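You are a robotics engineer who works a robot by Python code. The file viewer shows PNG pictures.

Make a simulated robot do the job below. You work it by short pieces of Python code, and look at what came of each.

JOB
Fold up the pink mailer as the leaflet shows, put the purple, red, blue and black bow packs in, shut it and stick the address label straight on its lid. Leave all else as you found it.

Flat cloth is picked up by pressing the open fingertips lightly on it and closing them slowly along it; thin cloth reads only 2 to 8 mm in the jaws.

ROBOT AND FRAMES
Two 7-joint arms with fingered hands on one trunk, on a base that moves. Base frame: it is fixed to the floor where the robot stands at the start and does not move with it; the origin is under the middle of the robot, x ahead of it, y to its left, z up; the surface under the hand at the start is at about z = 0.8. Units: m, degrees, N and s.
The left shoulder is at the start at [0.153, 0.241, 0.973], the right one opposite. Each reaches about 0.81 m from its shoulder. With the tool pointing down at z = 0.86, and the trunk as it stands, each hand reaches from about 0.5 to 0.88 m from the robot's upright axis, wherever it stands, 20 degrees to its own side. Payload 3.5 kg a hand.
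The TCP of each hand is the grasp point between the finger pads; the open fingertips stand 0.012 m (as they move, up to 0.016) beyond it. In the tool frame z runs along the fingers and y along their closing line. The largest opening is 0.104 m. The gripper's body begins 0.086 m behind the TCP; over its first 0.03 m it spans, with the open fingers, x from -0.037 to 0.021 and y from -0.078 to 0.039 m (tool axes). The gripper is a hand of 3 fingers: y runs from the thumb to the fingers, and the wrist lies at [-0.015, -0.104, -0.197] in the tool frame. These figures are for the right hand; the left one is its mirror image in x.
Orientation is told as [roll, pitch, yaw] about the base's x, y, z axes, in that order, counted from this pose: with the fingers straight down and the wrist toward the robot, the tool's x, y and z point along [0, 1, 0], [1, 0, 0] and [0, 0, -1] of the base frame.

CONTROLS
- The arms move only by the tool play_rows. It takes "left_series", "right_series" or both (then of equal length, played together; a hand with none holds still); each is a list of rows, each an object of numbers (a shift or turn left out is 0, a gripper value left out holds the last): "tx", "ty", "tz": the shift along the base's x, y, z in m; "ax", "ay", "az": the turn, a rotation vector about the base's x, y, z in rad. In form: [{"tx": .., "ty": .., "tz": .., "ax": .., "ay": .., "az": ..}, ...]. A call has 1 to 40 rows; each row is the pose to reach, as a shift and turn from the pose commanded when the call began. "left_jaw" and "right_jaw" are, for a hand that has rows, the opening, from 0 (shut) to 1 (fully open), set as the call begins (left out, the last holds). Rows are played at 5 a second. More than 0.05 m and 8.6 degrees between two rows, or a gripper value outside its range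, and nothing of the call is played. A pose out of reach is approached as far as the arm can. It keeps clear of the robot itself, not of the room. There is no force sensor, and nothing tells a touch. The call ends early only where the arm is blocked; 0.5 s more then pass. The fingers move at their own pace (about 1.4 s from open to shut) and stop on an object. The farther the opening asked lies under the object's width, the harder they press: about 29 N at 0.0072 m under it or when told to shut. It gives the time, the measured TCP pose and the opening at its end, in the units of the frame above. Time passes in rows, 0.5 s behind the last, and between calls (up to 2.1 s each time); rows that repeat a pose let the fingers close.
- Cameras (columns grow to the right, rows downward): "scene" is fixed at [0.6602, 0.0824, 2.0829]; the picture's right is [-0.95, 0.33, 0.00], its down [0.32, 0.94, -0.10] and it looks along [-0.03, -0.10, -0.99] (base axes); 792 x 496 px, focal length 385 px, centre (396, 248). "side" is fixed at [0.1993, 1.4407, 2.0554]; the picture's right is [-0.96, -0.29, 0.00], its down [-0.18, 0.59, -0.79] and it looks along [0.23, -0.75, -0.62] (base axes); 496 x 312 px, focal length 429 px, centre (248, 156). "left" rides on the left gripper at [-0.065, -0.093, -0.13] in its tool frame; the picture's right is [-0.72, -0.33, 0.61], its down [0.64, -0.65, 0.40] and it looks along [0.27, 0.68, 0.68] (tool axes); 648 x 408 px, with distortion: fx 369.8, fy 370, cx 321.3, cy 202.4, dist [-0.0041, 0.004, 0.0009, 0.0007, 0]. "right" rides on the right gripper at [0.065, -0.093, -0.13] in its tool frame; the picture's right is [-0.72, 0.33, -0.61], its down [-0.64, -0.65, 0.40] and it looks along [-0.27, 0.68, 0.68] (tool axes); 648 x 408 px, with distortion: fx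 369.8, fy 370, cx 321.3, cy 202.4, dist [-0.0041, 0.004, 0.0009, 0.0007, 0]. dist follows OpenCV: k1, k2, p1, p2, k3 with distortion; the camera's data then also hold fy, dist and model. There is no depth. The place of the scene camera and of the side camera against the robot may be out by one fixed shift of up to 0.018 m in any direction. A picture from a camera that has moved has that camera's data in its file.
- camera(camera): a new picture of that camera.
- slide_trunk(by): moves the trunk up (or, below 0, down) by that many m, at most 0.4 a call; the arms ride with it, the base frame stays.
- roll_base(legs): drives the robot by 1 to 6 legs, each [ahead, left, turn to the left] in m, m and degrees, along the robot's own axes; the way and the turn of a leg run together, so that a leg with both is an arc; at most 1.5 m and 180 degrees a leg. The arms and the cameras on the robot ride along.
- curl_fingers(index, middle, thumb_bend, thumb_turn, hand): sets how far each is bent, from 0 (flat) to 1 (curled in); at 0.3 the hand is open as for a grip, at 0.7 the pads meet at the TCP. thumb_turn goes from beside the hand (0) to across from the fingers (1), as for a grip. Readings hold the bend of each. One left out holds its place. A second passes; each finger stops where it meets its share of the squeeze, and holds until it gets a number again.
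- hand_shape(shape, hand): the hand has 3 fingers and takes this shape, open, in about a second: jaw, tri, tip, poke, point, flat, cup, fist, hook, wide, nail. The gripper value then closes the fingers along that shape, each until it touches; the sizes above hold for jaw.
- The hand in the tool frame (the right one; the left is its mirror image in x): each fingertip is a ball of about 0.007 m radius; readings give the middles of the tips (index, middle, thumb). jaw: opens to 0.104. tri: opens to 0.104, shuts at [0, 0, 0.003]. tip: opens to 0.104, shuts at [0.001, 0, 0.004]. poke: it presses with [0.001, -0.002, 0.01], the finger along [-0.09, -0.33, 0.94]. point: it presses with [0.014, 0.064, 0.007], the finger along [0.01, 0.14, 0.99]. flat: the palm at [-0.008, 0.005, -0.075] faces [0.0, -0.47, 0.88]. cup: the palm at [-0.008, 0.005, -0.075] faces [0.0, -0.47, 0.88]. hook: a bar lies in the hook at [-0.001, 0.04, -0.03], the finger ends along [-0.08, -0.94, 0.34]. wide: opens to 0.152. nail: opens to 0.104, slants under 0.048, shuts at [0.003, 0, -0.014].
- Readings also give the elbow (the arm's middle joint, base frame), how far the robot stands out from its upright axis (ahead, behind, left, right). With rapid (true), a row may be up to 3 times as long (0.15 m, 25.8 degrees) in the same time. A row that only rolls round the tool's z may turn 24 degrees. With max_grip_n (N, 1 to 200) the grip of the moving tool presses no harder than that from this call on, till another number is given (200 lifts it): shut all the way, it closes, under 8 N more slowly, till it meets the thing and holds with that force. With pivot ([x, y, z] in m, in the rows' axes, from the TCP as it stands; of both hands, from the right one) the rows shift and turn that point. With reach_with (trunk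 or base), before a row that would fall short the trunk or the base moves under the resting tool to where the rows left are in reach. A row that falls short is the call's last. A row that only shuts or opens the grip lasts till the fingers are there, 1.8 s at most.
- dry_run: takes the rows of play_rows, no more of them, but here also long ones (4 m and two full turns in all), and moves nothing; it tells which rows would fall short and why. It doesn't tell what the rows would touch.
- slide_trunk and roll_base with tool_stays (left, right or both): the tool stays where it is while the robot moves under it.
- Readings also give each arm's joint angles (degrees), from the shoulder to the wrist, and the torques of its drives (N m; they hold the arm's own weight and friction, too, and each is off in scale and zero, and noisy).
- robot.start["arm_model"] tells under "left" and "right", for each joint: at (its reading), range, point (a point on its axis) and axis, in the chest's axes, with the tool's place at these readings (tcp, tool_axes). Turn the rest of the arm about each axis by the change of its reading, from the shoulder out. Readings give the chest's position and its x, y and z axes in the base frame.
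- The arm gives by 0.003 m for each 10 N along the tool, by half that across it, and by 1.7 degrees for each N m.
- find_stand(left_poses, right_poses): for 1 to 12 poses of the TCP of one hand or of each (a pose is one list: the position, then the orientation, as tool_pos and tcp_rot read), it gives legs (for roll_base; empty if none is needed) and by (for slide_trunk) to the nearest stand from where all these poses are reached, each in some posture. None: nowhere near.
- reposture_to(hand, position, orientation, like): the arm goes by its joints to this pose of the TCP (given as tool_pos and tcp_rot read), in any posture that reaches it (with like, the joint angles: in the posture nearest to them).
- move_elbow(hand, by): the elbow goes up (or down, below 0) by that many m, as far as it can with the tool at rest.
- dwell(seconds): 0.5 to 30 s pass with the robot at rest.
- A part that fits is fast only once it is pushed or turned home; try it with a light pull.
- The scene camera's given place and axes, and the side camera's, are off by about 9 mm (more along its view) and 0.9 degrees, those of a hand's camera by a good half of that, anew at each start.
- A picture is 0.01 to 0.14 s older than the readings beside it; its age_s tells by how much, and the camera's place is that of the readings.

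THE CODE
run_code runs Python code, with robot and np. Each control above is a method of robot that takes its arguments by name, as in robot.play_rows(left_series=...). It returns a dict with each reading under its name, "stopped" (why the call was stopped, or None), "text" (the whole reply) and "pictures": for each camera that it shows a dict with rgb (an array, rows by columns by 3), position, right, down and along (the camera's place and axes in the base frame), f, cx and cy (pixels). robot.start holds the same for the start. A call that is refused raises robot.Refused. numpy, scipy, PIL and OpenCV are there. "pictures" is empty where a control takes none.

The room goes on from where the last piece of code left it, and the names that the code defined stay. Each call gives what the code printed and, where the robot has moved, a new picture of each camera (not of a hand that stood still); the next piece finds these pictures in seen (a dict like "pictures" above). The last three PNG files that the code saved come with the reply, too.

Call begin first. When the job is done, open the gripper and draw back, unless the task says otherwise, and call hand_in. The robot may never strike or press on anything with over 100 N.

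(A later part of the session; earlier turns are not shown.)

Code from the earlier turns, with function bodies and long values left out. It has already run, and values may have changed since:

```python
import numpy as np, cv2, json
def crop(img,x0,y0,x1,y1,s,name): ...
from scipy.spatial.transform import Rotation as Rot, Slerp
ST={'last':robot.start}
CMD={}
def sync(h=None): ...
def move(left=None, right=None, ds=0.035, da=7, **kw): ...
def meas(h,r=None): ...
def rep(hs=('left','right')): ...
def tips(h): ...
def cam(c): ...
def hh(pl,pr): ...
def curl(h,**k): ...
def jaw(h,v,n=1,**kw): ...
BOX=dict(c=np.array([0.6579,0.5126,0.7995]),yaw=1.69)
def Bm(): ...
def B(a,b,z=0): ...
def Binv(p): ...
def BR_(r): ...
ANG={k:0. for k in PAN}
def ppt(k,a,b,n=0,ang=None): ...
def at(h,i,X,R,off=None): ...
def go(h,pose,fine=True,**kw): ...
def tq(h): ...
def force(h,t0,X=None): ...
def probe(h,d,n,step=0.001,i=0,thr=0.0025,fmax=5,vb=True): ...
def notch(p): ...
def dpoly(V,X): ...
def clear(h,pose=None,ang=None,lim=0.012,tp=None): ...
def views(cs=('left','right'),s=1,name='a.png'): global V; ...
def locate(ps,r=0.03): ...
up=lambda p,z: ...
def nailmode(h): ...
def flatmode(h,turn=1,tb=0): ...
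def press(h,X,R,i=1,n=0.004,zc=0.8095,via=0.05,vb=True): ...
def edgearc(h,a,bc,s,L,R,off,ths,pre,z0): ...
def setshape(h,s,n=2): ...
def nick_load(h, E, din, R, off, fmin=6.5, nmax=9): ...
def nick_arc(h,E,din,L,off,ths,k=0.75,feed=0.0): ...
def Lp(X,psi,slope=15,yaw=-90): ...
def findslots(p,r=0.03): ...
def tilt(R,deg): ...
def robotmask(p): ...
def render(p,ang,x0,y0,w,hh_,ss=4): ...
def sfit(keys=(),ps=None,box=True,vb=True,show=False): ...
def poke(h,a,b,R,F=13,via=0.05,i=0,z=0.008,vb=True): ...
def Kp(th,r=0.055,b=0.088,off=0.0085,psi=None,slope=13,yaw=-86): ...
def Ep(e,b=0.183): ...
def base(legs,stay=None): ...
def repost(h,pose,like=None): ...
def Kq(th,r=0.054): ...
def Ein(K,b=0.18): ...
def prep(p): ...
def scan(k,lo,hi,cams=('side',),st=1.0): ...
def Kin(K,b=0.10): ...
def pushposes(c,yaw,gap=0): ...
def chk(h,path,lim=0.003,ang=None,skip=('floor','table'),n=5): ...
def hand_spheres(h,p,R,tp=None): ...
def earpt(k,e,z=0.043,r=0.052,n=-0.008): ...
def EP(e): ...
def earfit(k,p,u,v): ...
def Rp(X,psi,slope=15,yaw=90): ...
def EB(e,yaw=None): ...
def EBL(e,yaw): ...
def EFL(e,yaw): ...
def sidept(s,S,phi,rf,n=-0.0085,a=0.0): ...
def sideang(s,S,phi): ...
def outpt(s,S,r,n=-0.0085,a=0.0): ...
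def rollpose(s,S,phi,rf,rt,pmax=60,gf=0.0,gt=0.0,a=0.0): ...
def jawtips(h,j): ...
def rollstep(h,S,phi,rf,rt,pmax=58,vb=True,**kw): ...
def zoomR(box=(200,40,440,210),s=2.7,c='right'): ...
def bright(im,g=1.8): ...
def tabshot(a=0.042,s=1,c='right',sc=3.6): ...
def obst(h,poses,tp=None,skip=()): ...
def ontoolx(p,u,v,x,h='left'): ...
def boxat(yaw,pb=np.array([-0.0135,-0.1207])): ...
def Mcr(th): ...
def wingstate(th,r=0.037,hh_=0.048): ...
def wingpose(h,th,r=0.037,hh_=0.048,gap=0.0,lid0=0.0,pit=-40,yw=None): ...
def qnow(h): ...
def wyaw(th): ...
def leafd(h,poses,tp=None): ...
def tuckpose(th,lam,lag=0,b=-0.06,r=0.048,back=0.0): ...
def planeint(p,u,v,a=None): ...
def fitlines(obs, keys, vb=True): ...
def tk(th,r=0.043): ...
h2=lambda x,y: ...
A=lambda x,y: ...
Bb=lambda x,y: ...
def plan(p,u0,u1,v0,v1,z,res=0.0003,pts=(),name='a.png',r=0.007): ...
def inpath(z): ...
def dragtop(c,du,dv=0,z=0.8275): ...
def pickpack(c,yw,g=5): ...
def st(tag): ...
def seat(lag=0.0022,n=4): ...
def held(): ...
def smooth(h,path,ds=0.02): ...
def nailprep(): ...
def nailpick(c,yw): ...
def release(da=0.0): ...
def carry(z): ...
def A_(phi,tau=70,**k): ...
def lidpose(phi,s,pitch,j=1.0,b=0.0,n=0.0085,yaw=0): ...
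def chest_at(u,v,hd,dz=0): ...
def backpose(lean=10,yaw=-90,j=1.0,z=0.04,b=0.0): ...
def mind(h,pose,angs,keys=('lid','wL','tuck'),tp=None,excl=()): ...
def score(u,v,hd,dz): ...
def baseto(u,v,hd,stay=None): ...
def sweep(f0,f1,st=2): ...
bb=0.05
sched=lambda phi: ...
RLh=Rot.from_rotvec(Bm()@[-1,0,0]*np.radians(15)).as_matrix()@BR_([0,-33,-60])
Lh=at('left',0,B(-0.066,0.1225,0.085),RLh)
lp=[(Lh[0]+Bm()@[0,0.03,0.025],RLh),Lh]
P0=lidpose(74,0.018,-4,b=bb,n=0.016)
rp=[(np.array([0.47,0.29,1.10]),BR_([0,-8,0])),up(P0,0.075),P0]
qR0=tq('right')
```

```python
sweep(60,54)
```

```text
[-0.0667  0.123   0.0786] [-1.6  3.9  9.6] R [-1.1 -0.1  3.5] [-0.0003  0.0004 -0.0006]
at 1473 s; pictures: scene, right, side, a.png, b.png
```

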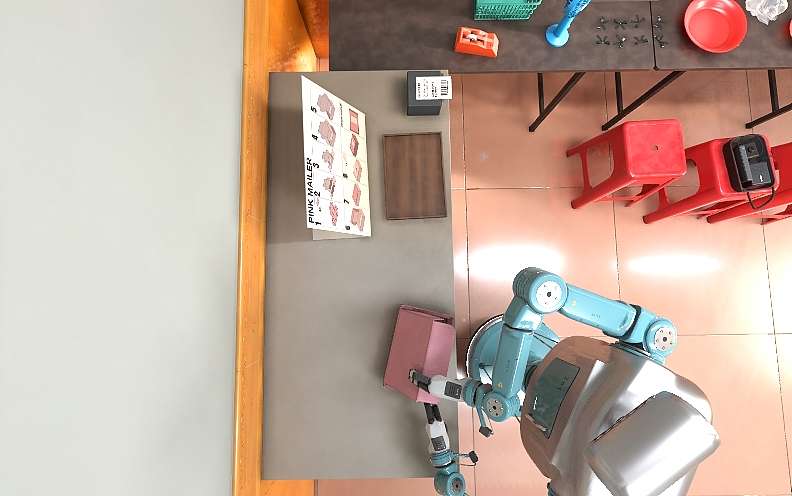

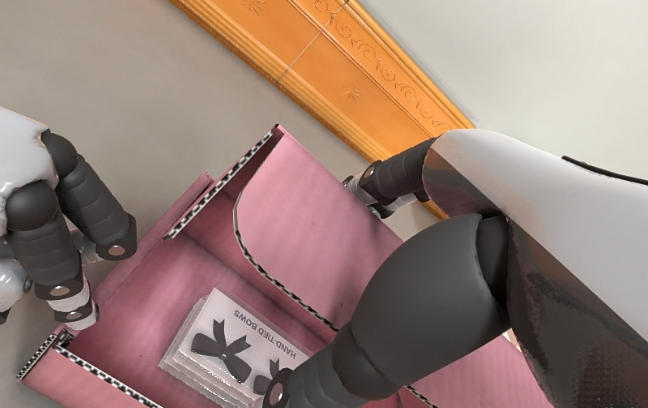

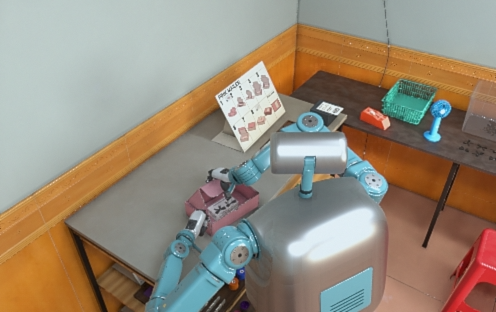

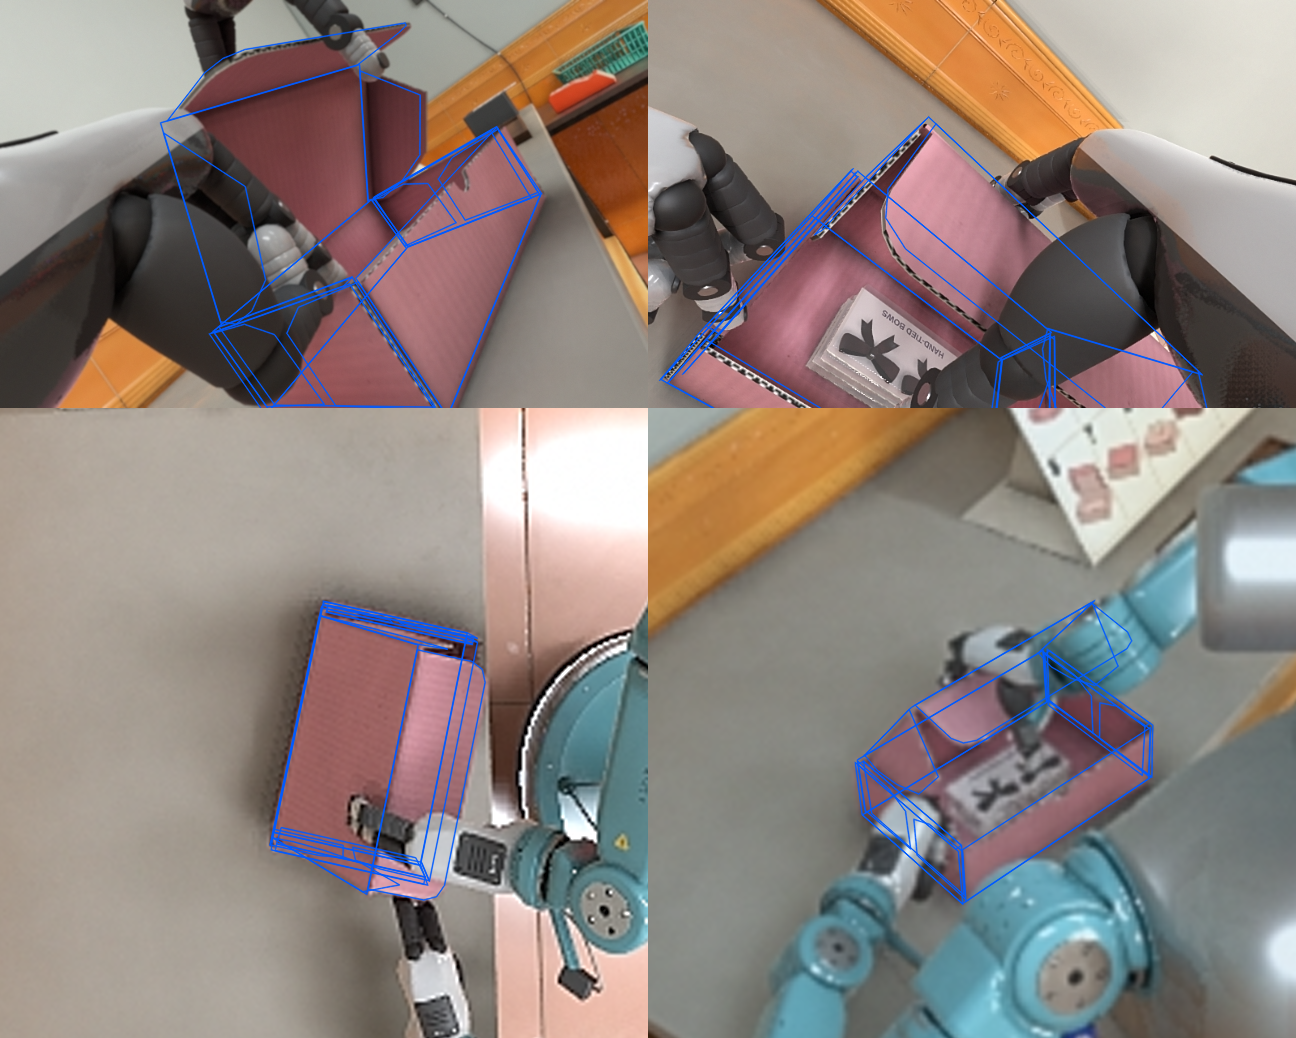

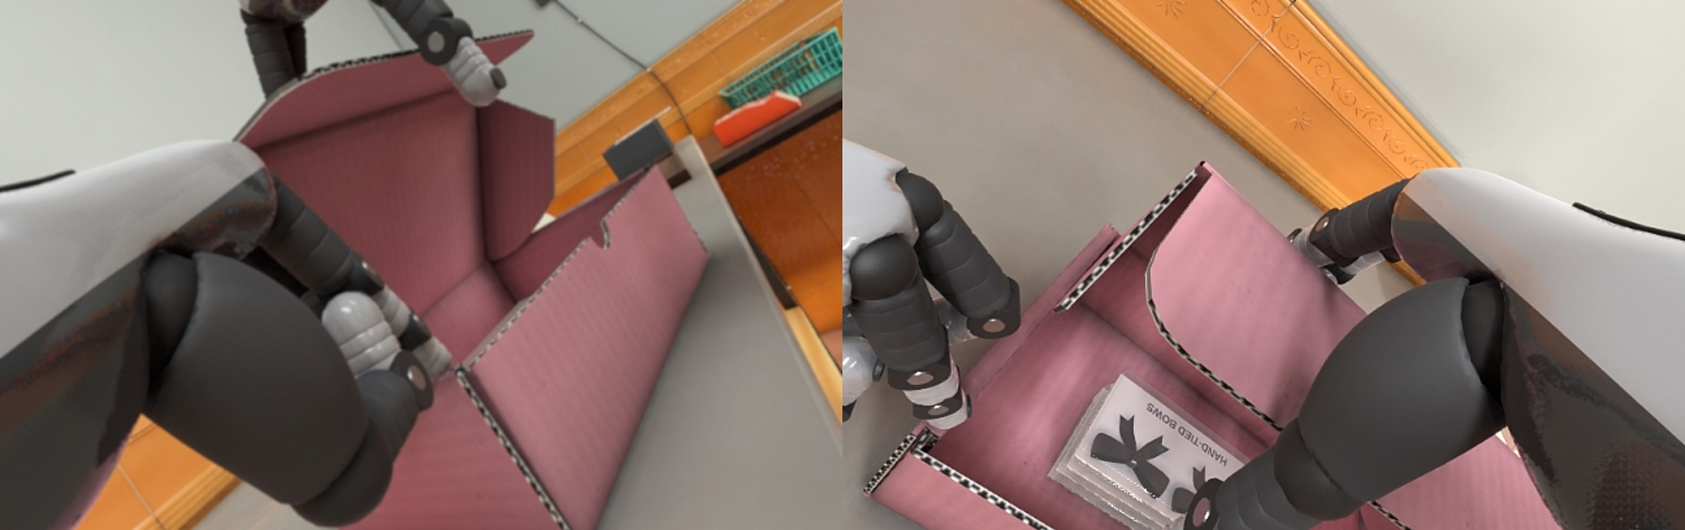

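```python
sweep(52,42)
```

```text
[-0.0664  0.1233  0.078 ] [-1.4  3.9  8.7] R [-1.7 -0.2  4.4] [-0.0002  0.0011 -0.0002]
at 1475 s; pictures: scene, right, side, a.png, b.png
```

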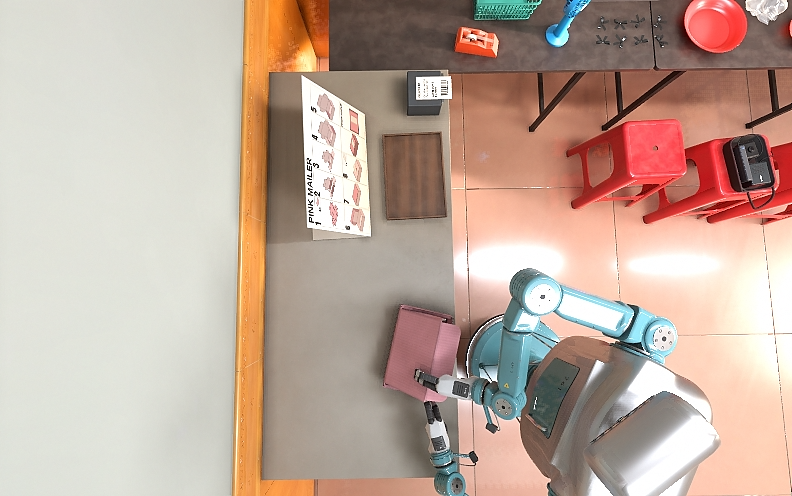

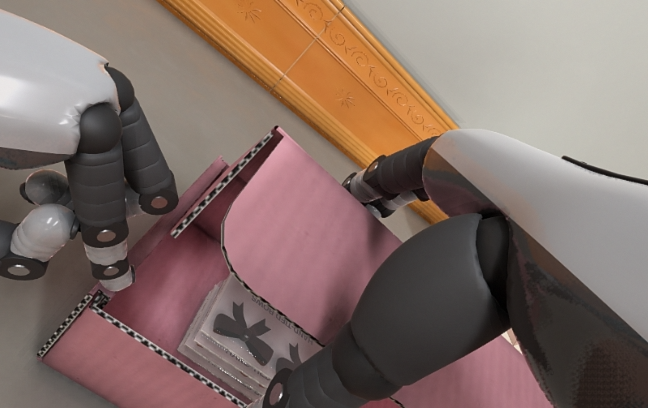

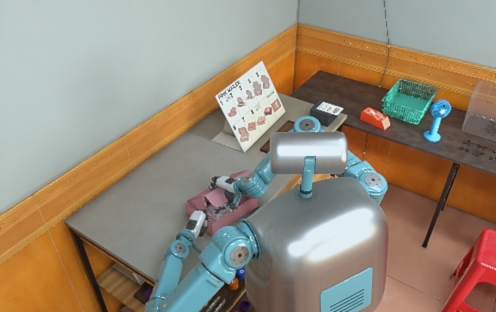

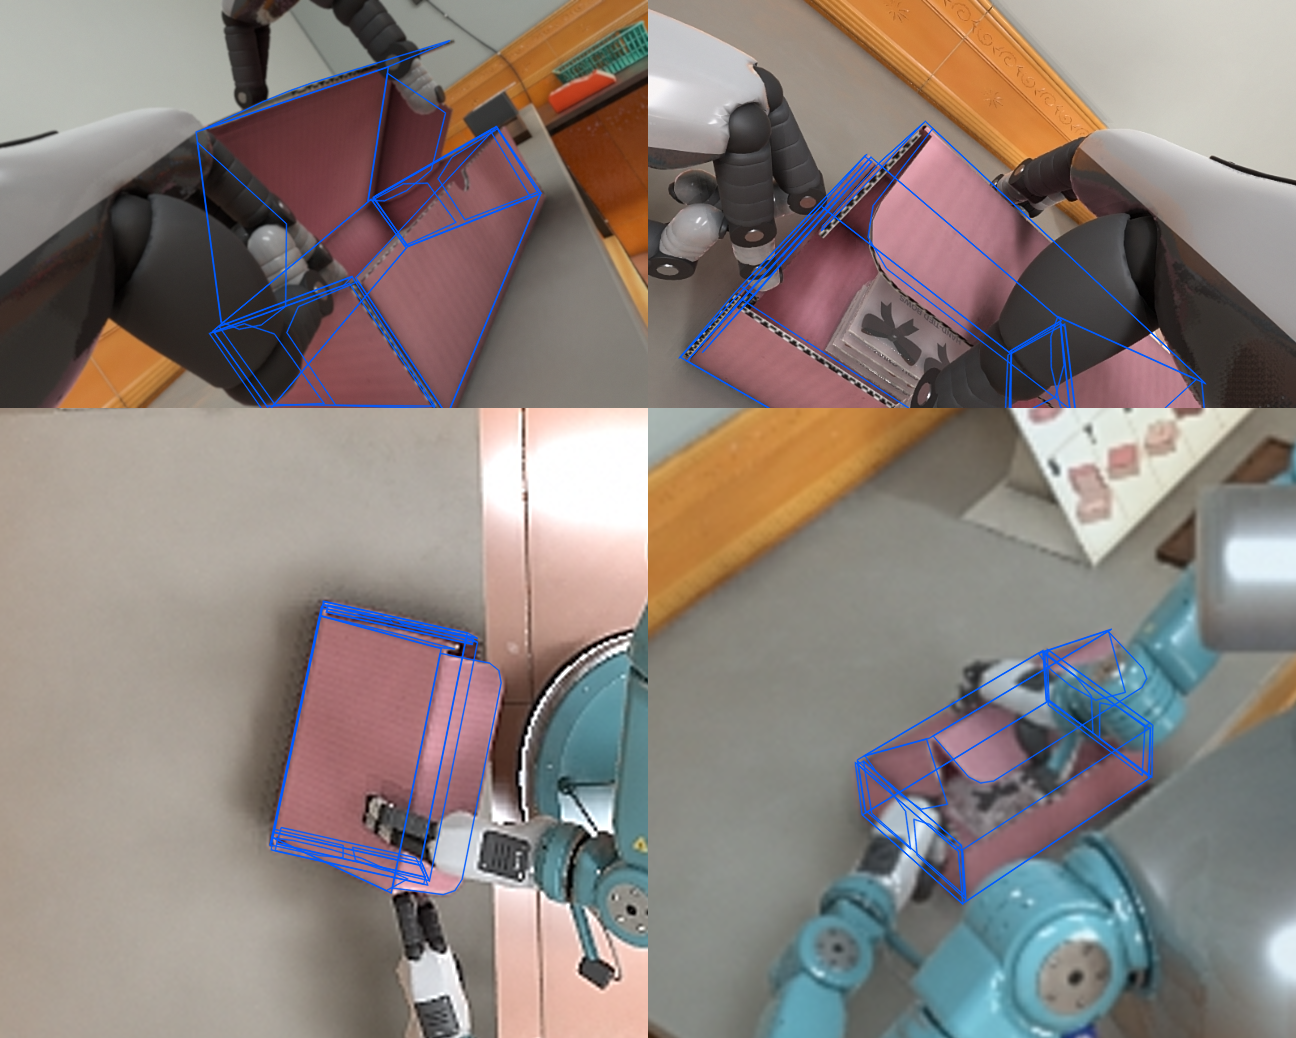

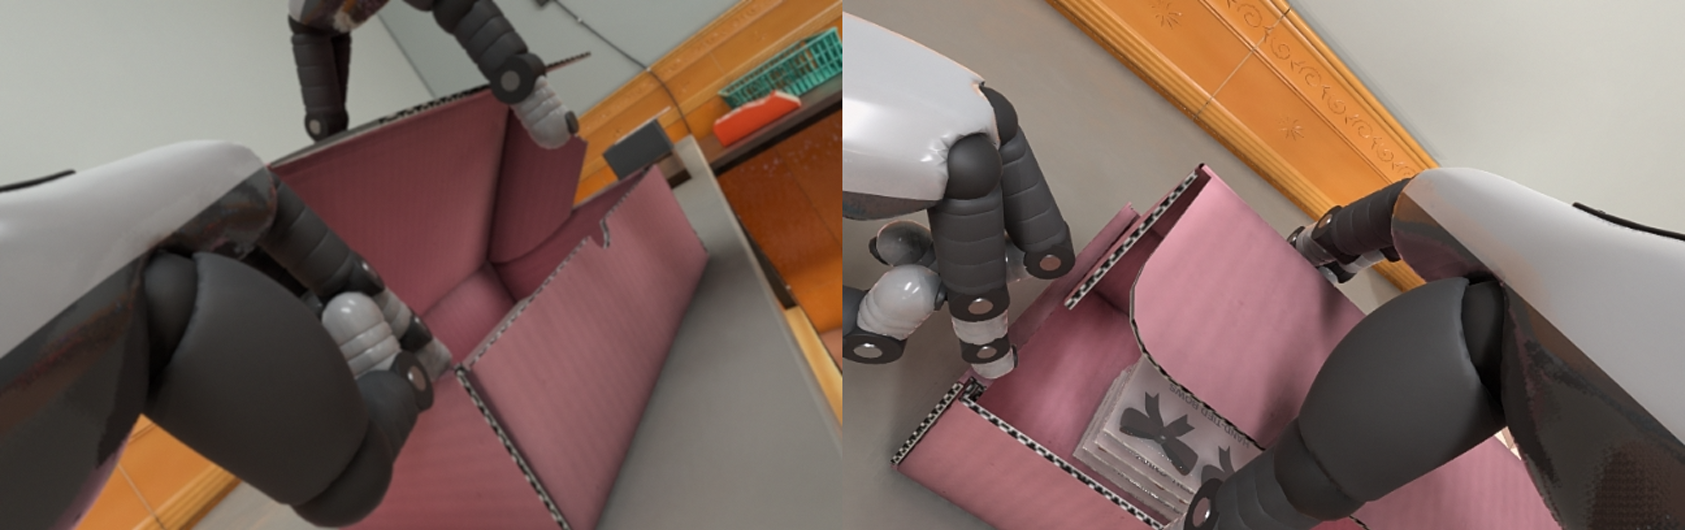

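```python
sweep(40,34)
move(left=[(CMD['left'][0]+Bm()@[0,0.001,0.006],None),(CMD['left'][0]+Bm()@[-0.003,0.02,0.016],None),(B(-0.03,0.24,0.12),None)],ds=0.006)
views();print('R',force('right',qR0).round(1))
```

```text
[-0.0664  0.1221  0.0792] [-2.6  6.3  7.2] R [1.5 0.8 1.5] [-0.0015 -0.0011 -0.0014]
R [ 2.  -0.2 -0.3]
at 1484 s; pictures: scene, right, left, side, b.png, a.png
```

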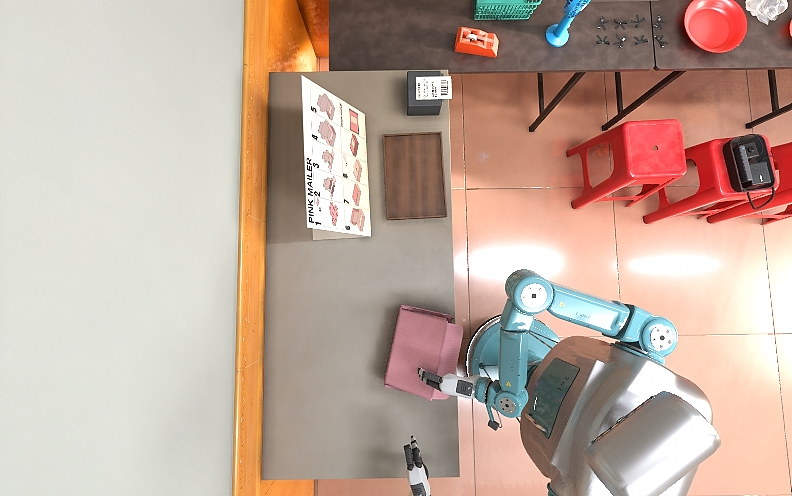

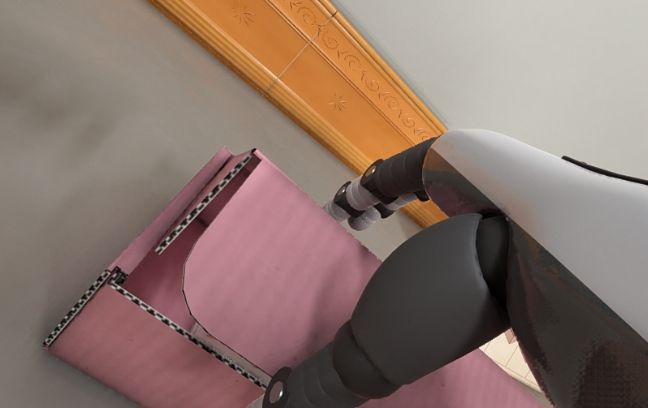

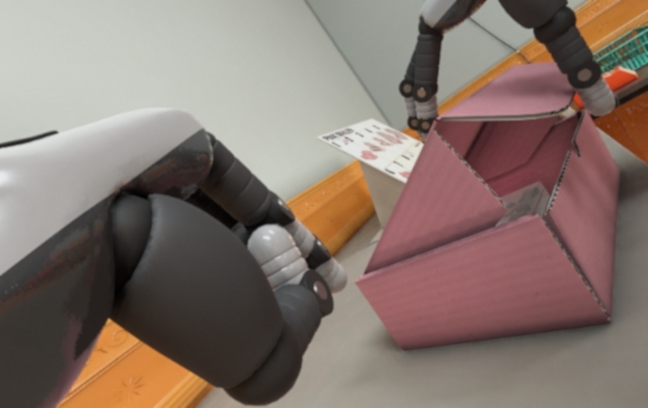

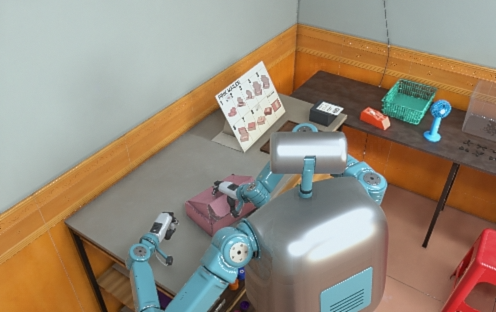

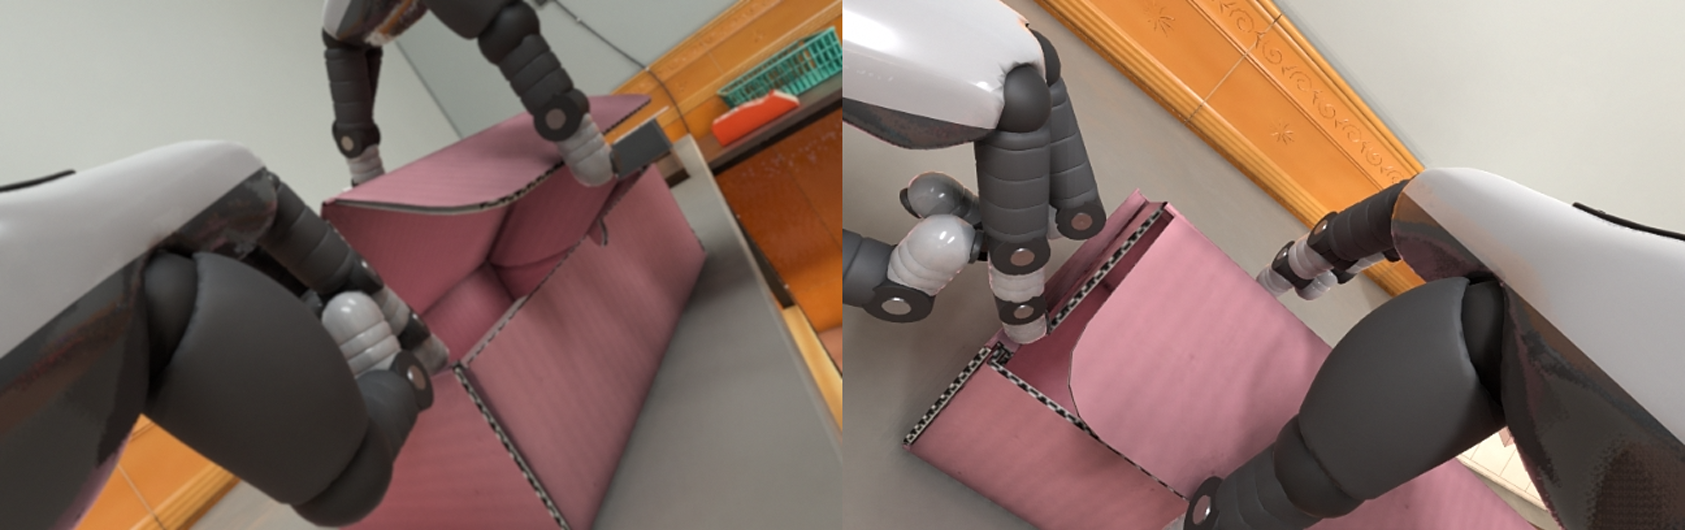

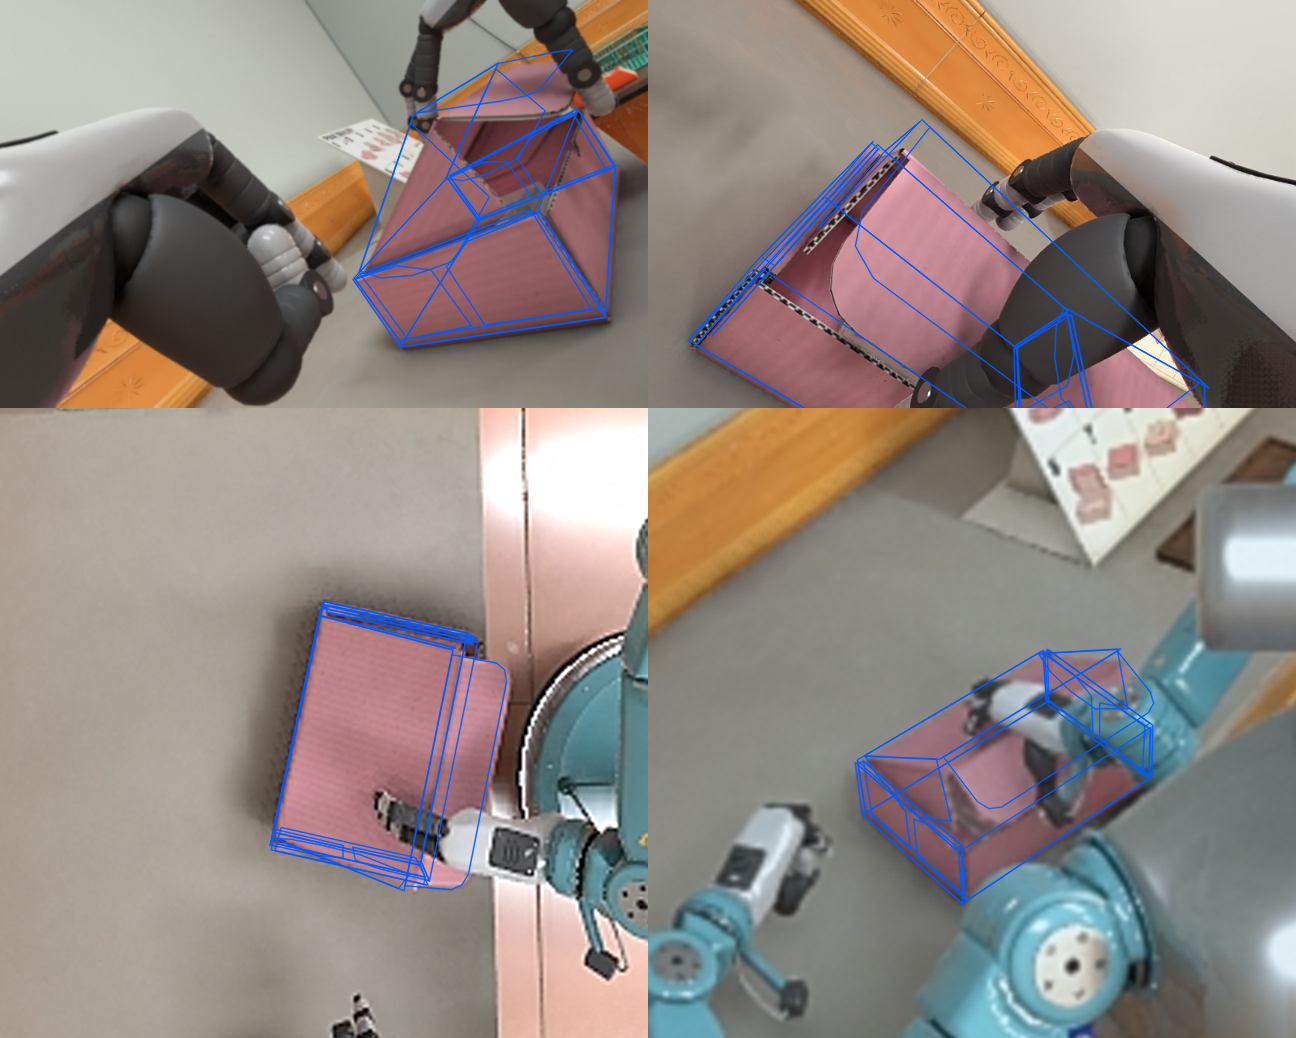

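```python
pl_,pr_=cam('left'),cam('right')
fitlines([(pr_,'lid',(0.306,-0.1),(0.306,0.1),-0.001,[(258,150),(320,205),(378,257)]),(pr_,'tuck',(0.374,-0.09),(0.374,0.09),0,[(205,333),(260,371)]),(pl_,'tuck',(0.306,0.108),(0.358,0.108),0,[(442,118),(520,117)]),(pl_,'lid',(0.1515,0.1125),(0.306,0.1125),0,[(430,130),(368,265)])],['lid','tuck'])
print('phi',180-ANG['K']-ANG['lid'],clear('right',meas('right'),None,0.02))
print('edge',Binv(ppt('tuck',0.374,0)),'crease',Binv(ppt('lid',0.306,0)),'tips',[Binv(t).round(4) for t in tips('right')])
views();crop(pl_['rgb'],380,0,648,200,5,'b.png')
```

```text
{'lid': np.float64(63.7), 'tuck': np.float64(58.0)} [ 0.1  0.2  0.2 -1.3 -1.5 -2.8 -0.5 -0.8  4.5]
phi 28.28694322613132 ['lid-idx13 2', 'tuck-thb24 4']
edge [-0.1131  0.      0.1115] crease [-0.054   0.      0.1452] tips [array([-0.0184,  0.0576,  0.1371]), array([-0.0103,  0.0403,  0.1413]), array([-0.1214,  0.0513,  0.1012])]
at 1484 s; pictures: a.png, b.png
```

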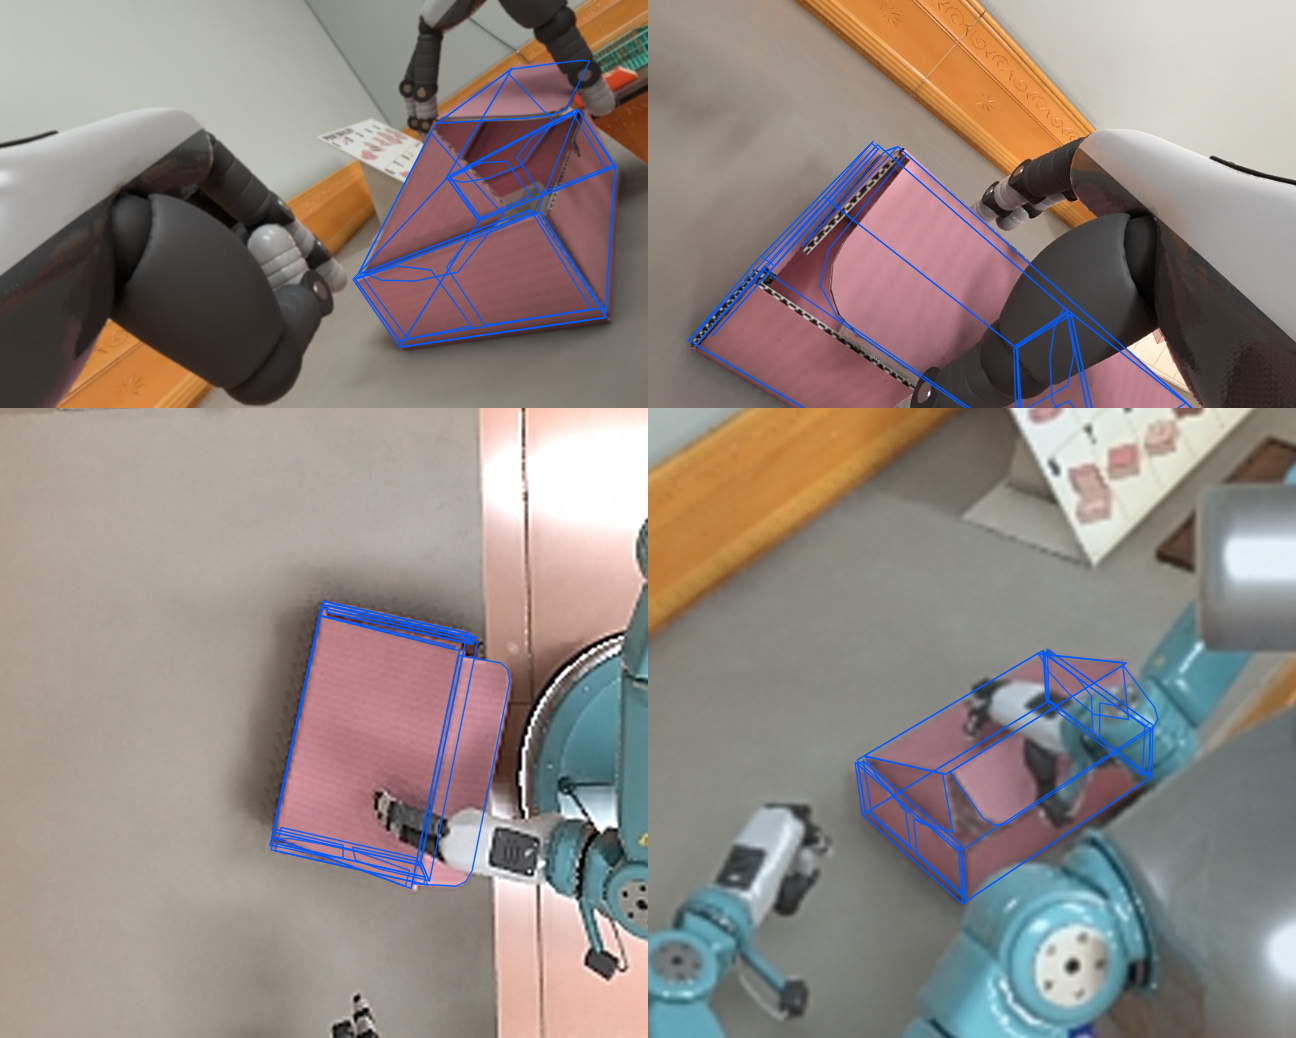

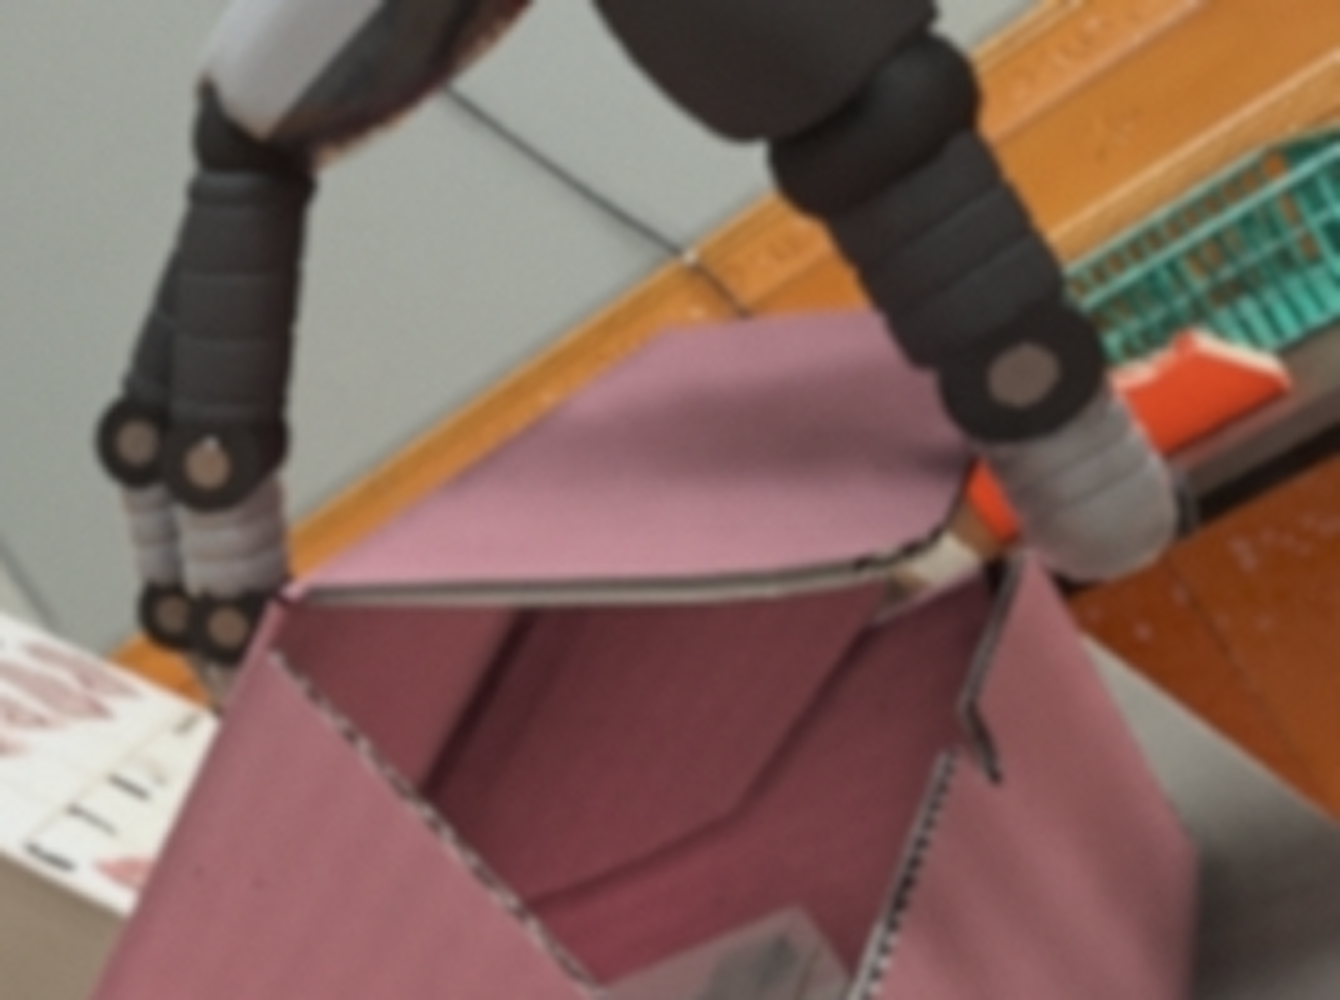

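```python
setshape('left','jaw');jaw('left',1.0,n=4,max_grip_n=200)
tpL=np.array(ST['last']['left_fingertips']);print(tpL)
def backpose2(gap,lean=8,z=0.042,b=0.04,yaw=-87.5):
    R=Rot.from_rotvec(Bm()@[0,1,0]*np.radians(lean)).as_matrix()@BR_([0,0,yaw])
    return at('left',0,B(0.081+z*0.035+0.008+gap,b,z),R,(tpL[0]+tpL[2])/2)
Pb=backpose2(0.012)
lp=[(B(0.04,0.27,0.13),backpose2(0)[1]),(Pb[0]+Bm()@[0.02,0.17,0.07],Pb[1]),(Pb[0]+Bm()@[0.015,0,0.05],Pb[1]),Pb]
print(chk('left',lp,lim=0.02),[round(hh(q,CMD['right']),3) for q in lp])
print([Binv(backpose2(0)[0]+backpose2(0)[1]@t).round(4) for t in tpL])
```

```text
left jaw [0.31, 0.3, 0.33, 0.97] [[-0.0065, 0.0594, 0.0029], [0.0107, 0.059, 0.0038], [-0.0007, -0.0591, 0.0018]]
[[-0.0065  0.0594  0.0029]
 [ 0.0107  0.059   0.0038]
 [-0.0007 -0.0591  0.0018]]
left contacts {(3, 'K-idx'): 13.0, (3, 'lid-idx'): 13.0} | every row is in reach
True [np.float64(0.147), np.float64(0.155), np.float64(0.108), np.float64(0.079)]
[array([ 0.0901, -0.0193,  0.0415]), array([ 0.107 , -0.0182,  0.0382]), array([0.0909, 0.0993, 0.0425])]
at 1487 s; pictures: scene, left, side
```

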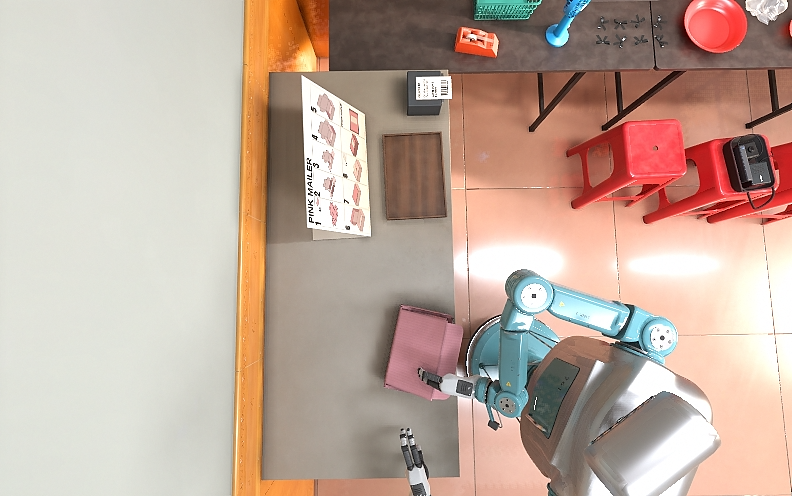

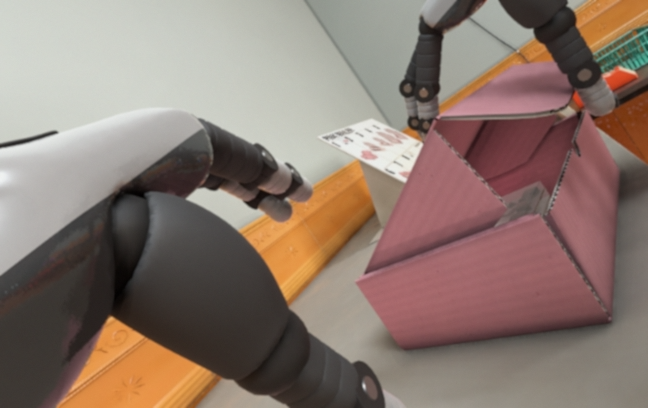

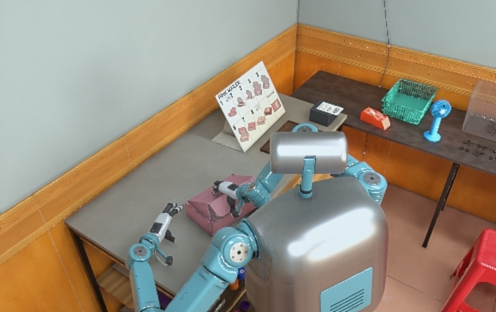

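```python
move(left=lp[:3]);go('left',[Pb,backpose2(0.004)],ds=0.012);sync('left');qL0=tq('left')
rep();views()
```

```text
left pos [0.6408 0.4986 0.8453] rpy [ -7.8   0.4 -99.2] gap 0.0968 err [0. 0. 0.] aerr [0. 0. 0.] 
   q [72.2, 20.4, -43.9, 57.0, 80.5, -82.3, -48.1] elb [0.4964 0.7865 1.0076] bend [0.31, 0.3, 0.33, 0.97]
right pos [0.4813 0.5432 0.9248] rpy [ -0.1 -20.3 -11.9] gap 0.0997 err [-0.0016 -0.0008 -0.0025] aerr [-0.1  0.1 -0.1] 
   q [105.3, -1.5, -103.9, 116.1, 32.2, -92.7, 108.9] elb [0.2902 0.2934 1.1446] bend [0.37, 0.3, 0.3, 0.97]
at 1495 s; pictures: scene, left, side, a.png
```

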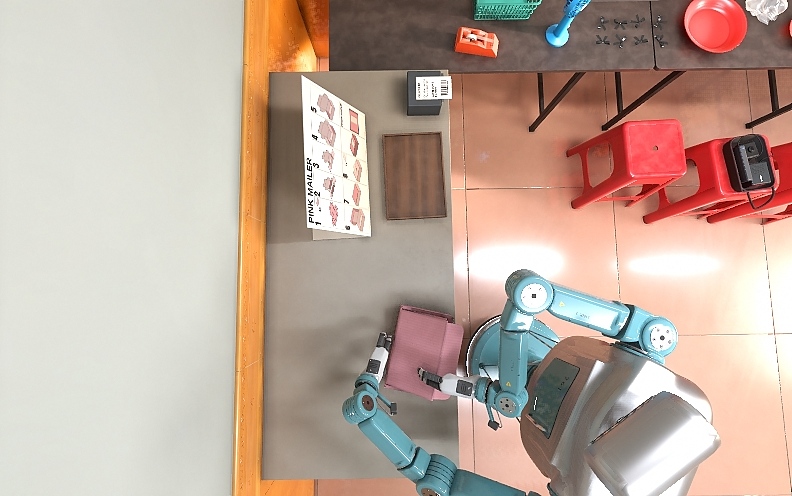

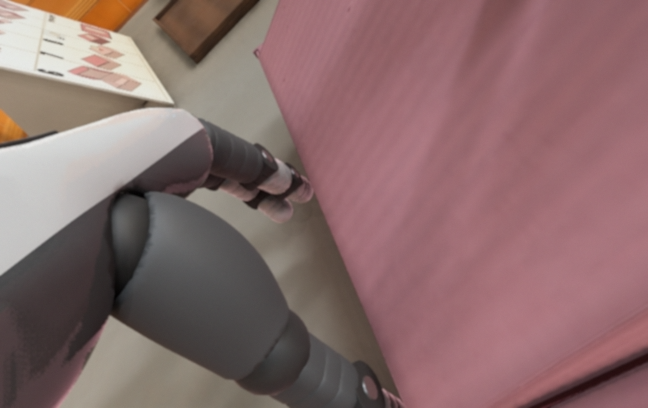

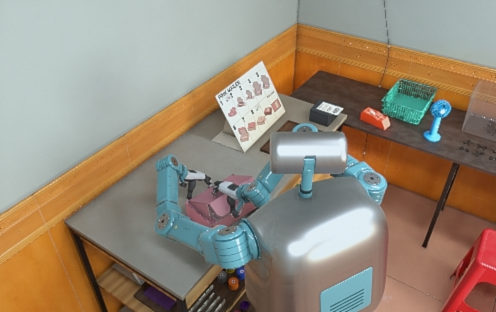

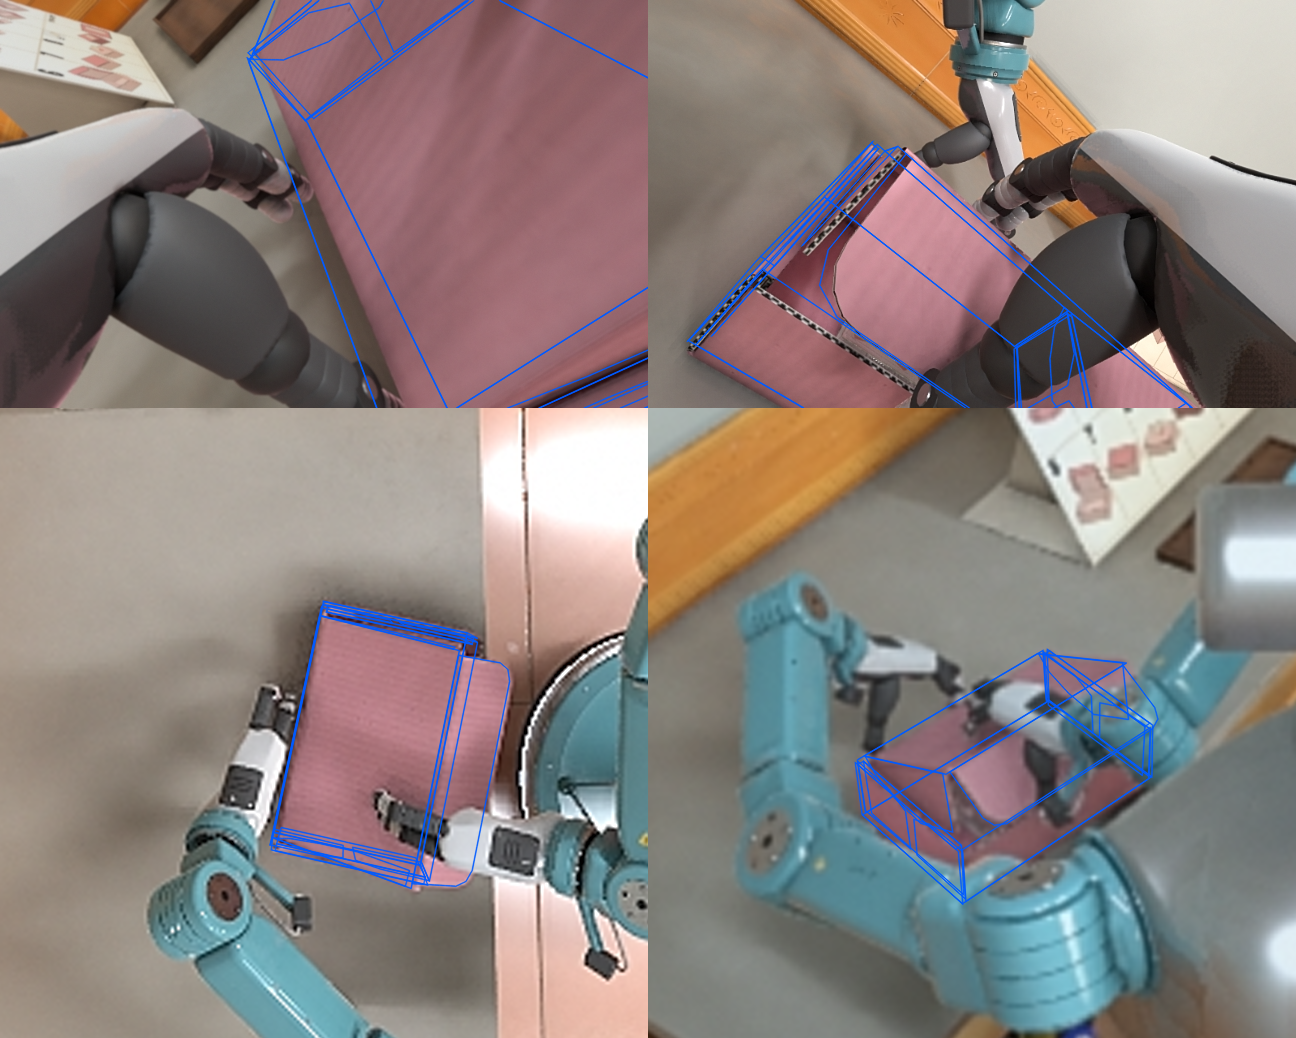

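```python
pl_,pr_=cam('left'),cam('right')
fitlines([(pl_,'K',(0.1515,-0.1),(0.1515,0.1),-0.0012,[(262,63),(314,192),(398,395)]),(pr_,'lid',(0.306,-0.1),(0.306,0.1),-0.001,[(259,149),(321,205),(379,256)]),(pr_,'tuck',(0.374,-0.09),(0.374,0.09),0,[(207,331),(261,368)])],['K','lid','tuck'])
print('phi',180-ANG['K']-ANG['lid'],Binv(ppt('lid',0.1515,0)),Binv(ppt('lid',0.306,0)),Binv(ppt('tuck',0.374,0)))
go('left',backpose2(-0.002),ds=0.003)
curl('right',thumb_bend=0.18);print(ST['last']['right_fingertips'],ST['last']['right_bend'])
views()
```

```text
{'K': np.float64(94.9), 'lid': np.float64(55.1), 'tuck': np.float64(52.6)} [-0.8  0.3  0.5  0.  -0.2  0.1  0.  -0. ]
phi 29.99306952297271 [0.0733 0.     0.0717] [-0.0605  0.      0.149 ] [-0.1233  0.      0.1229]
[[0.0058, 0.0492, 0.006], [-0.0109, 0.0595, 0.0032], [-0.0021, -0.0738, -0.0048]] [0.37, 0.3, 0.08, 0.97]
at 1500 s; pictures: scene, right, left, side, a.png
```

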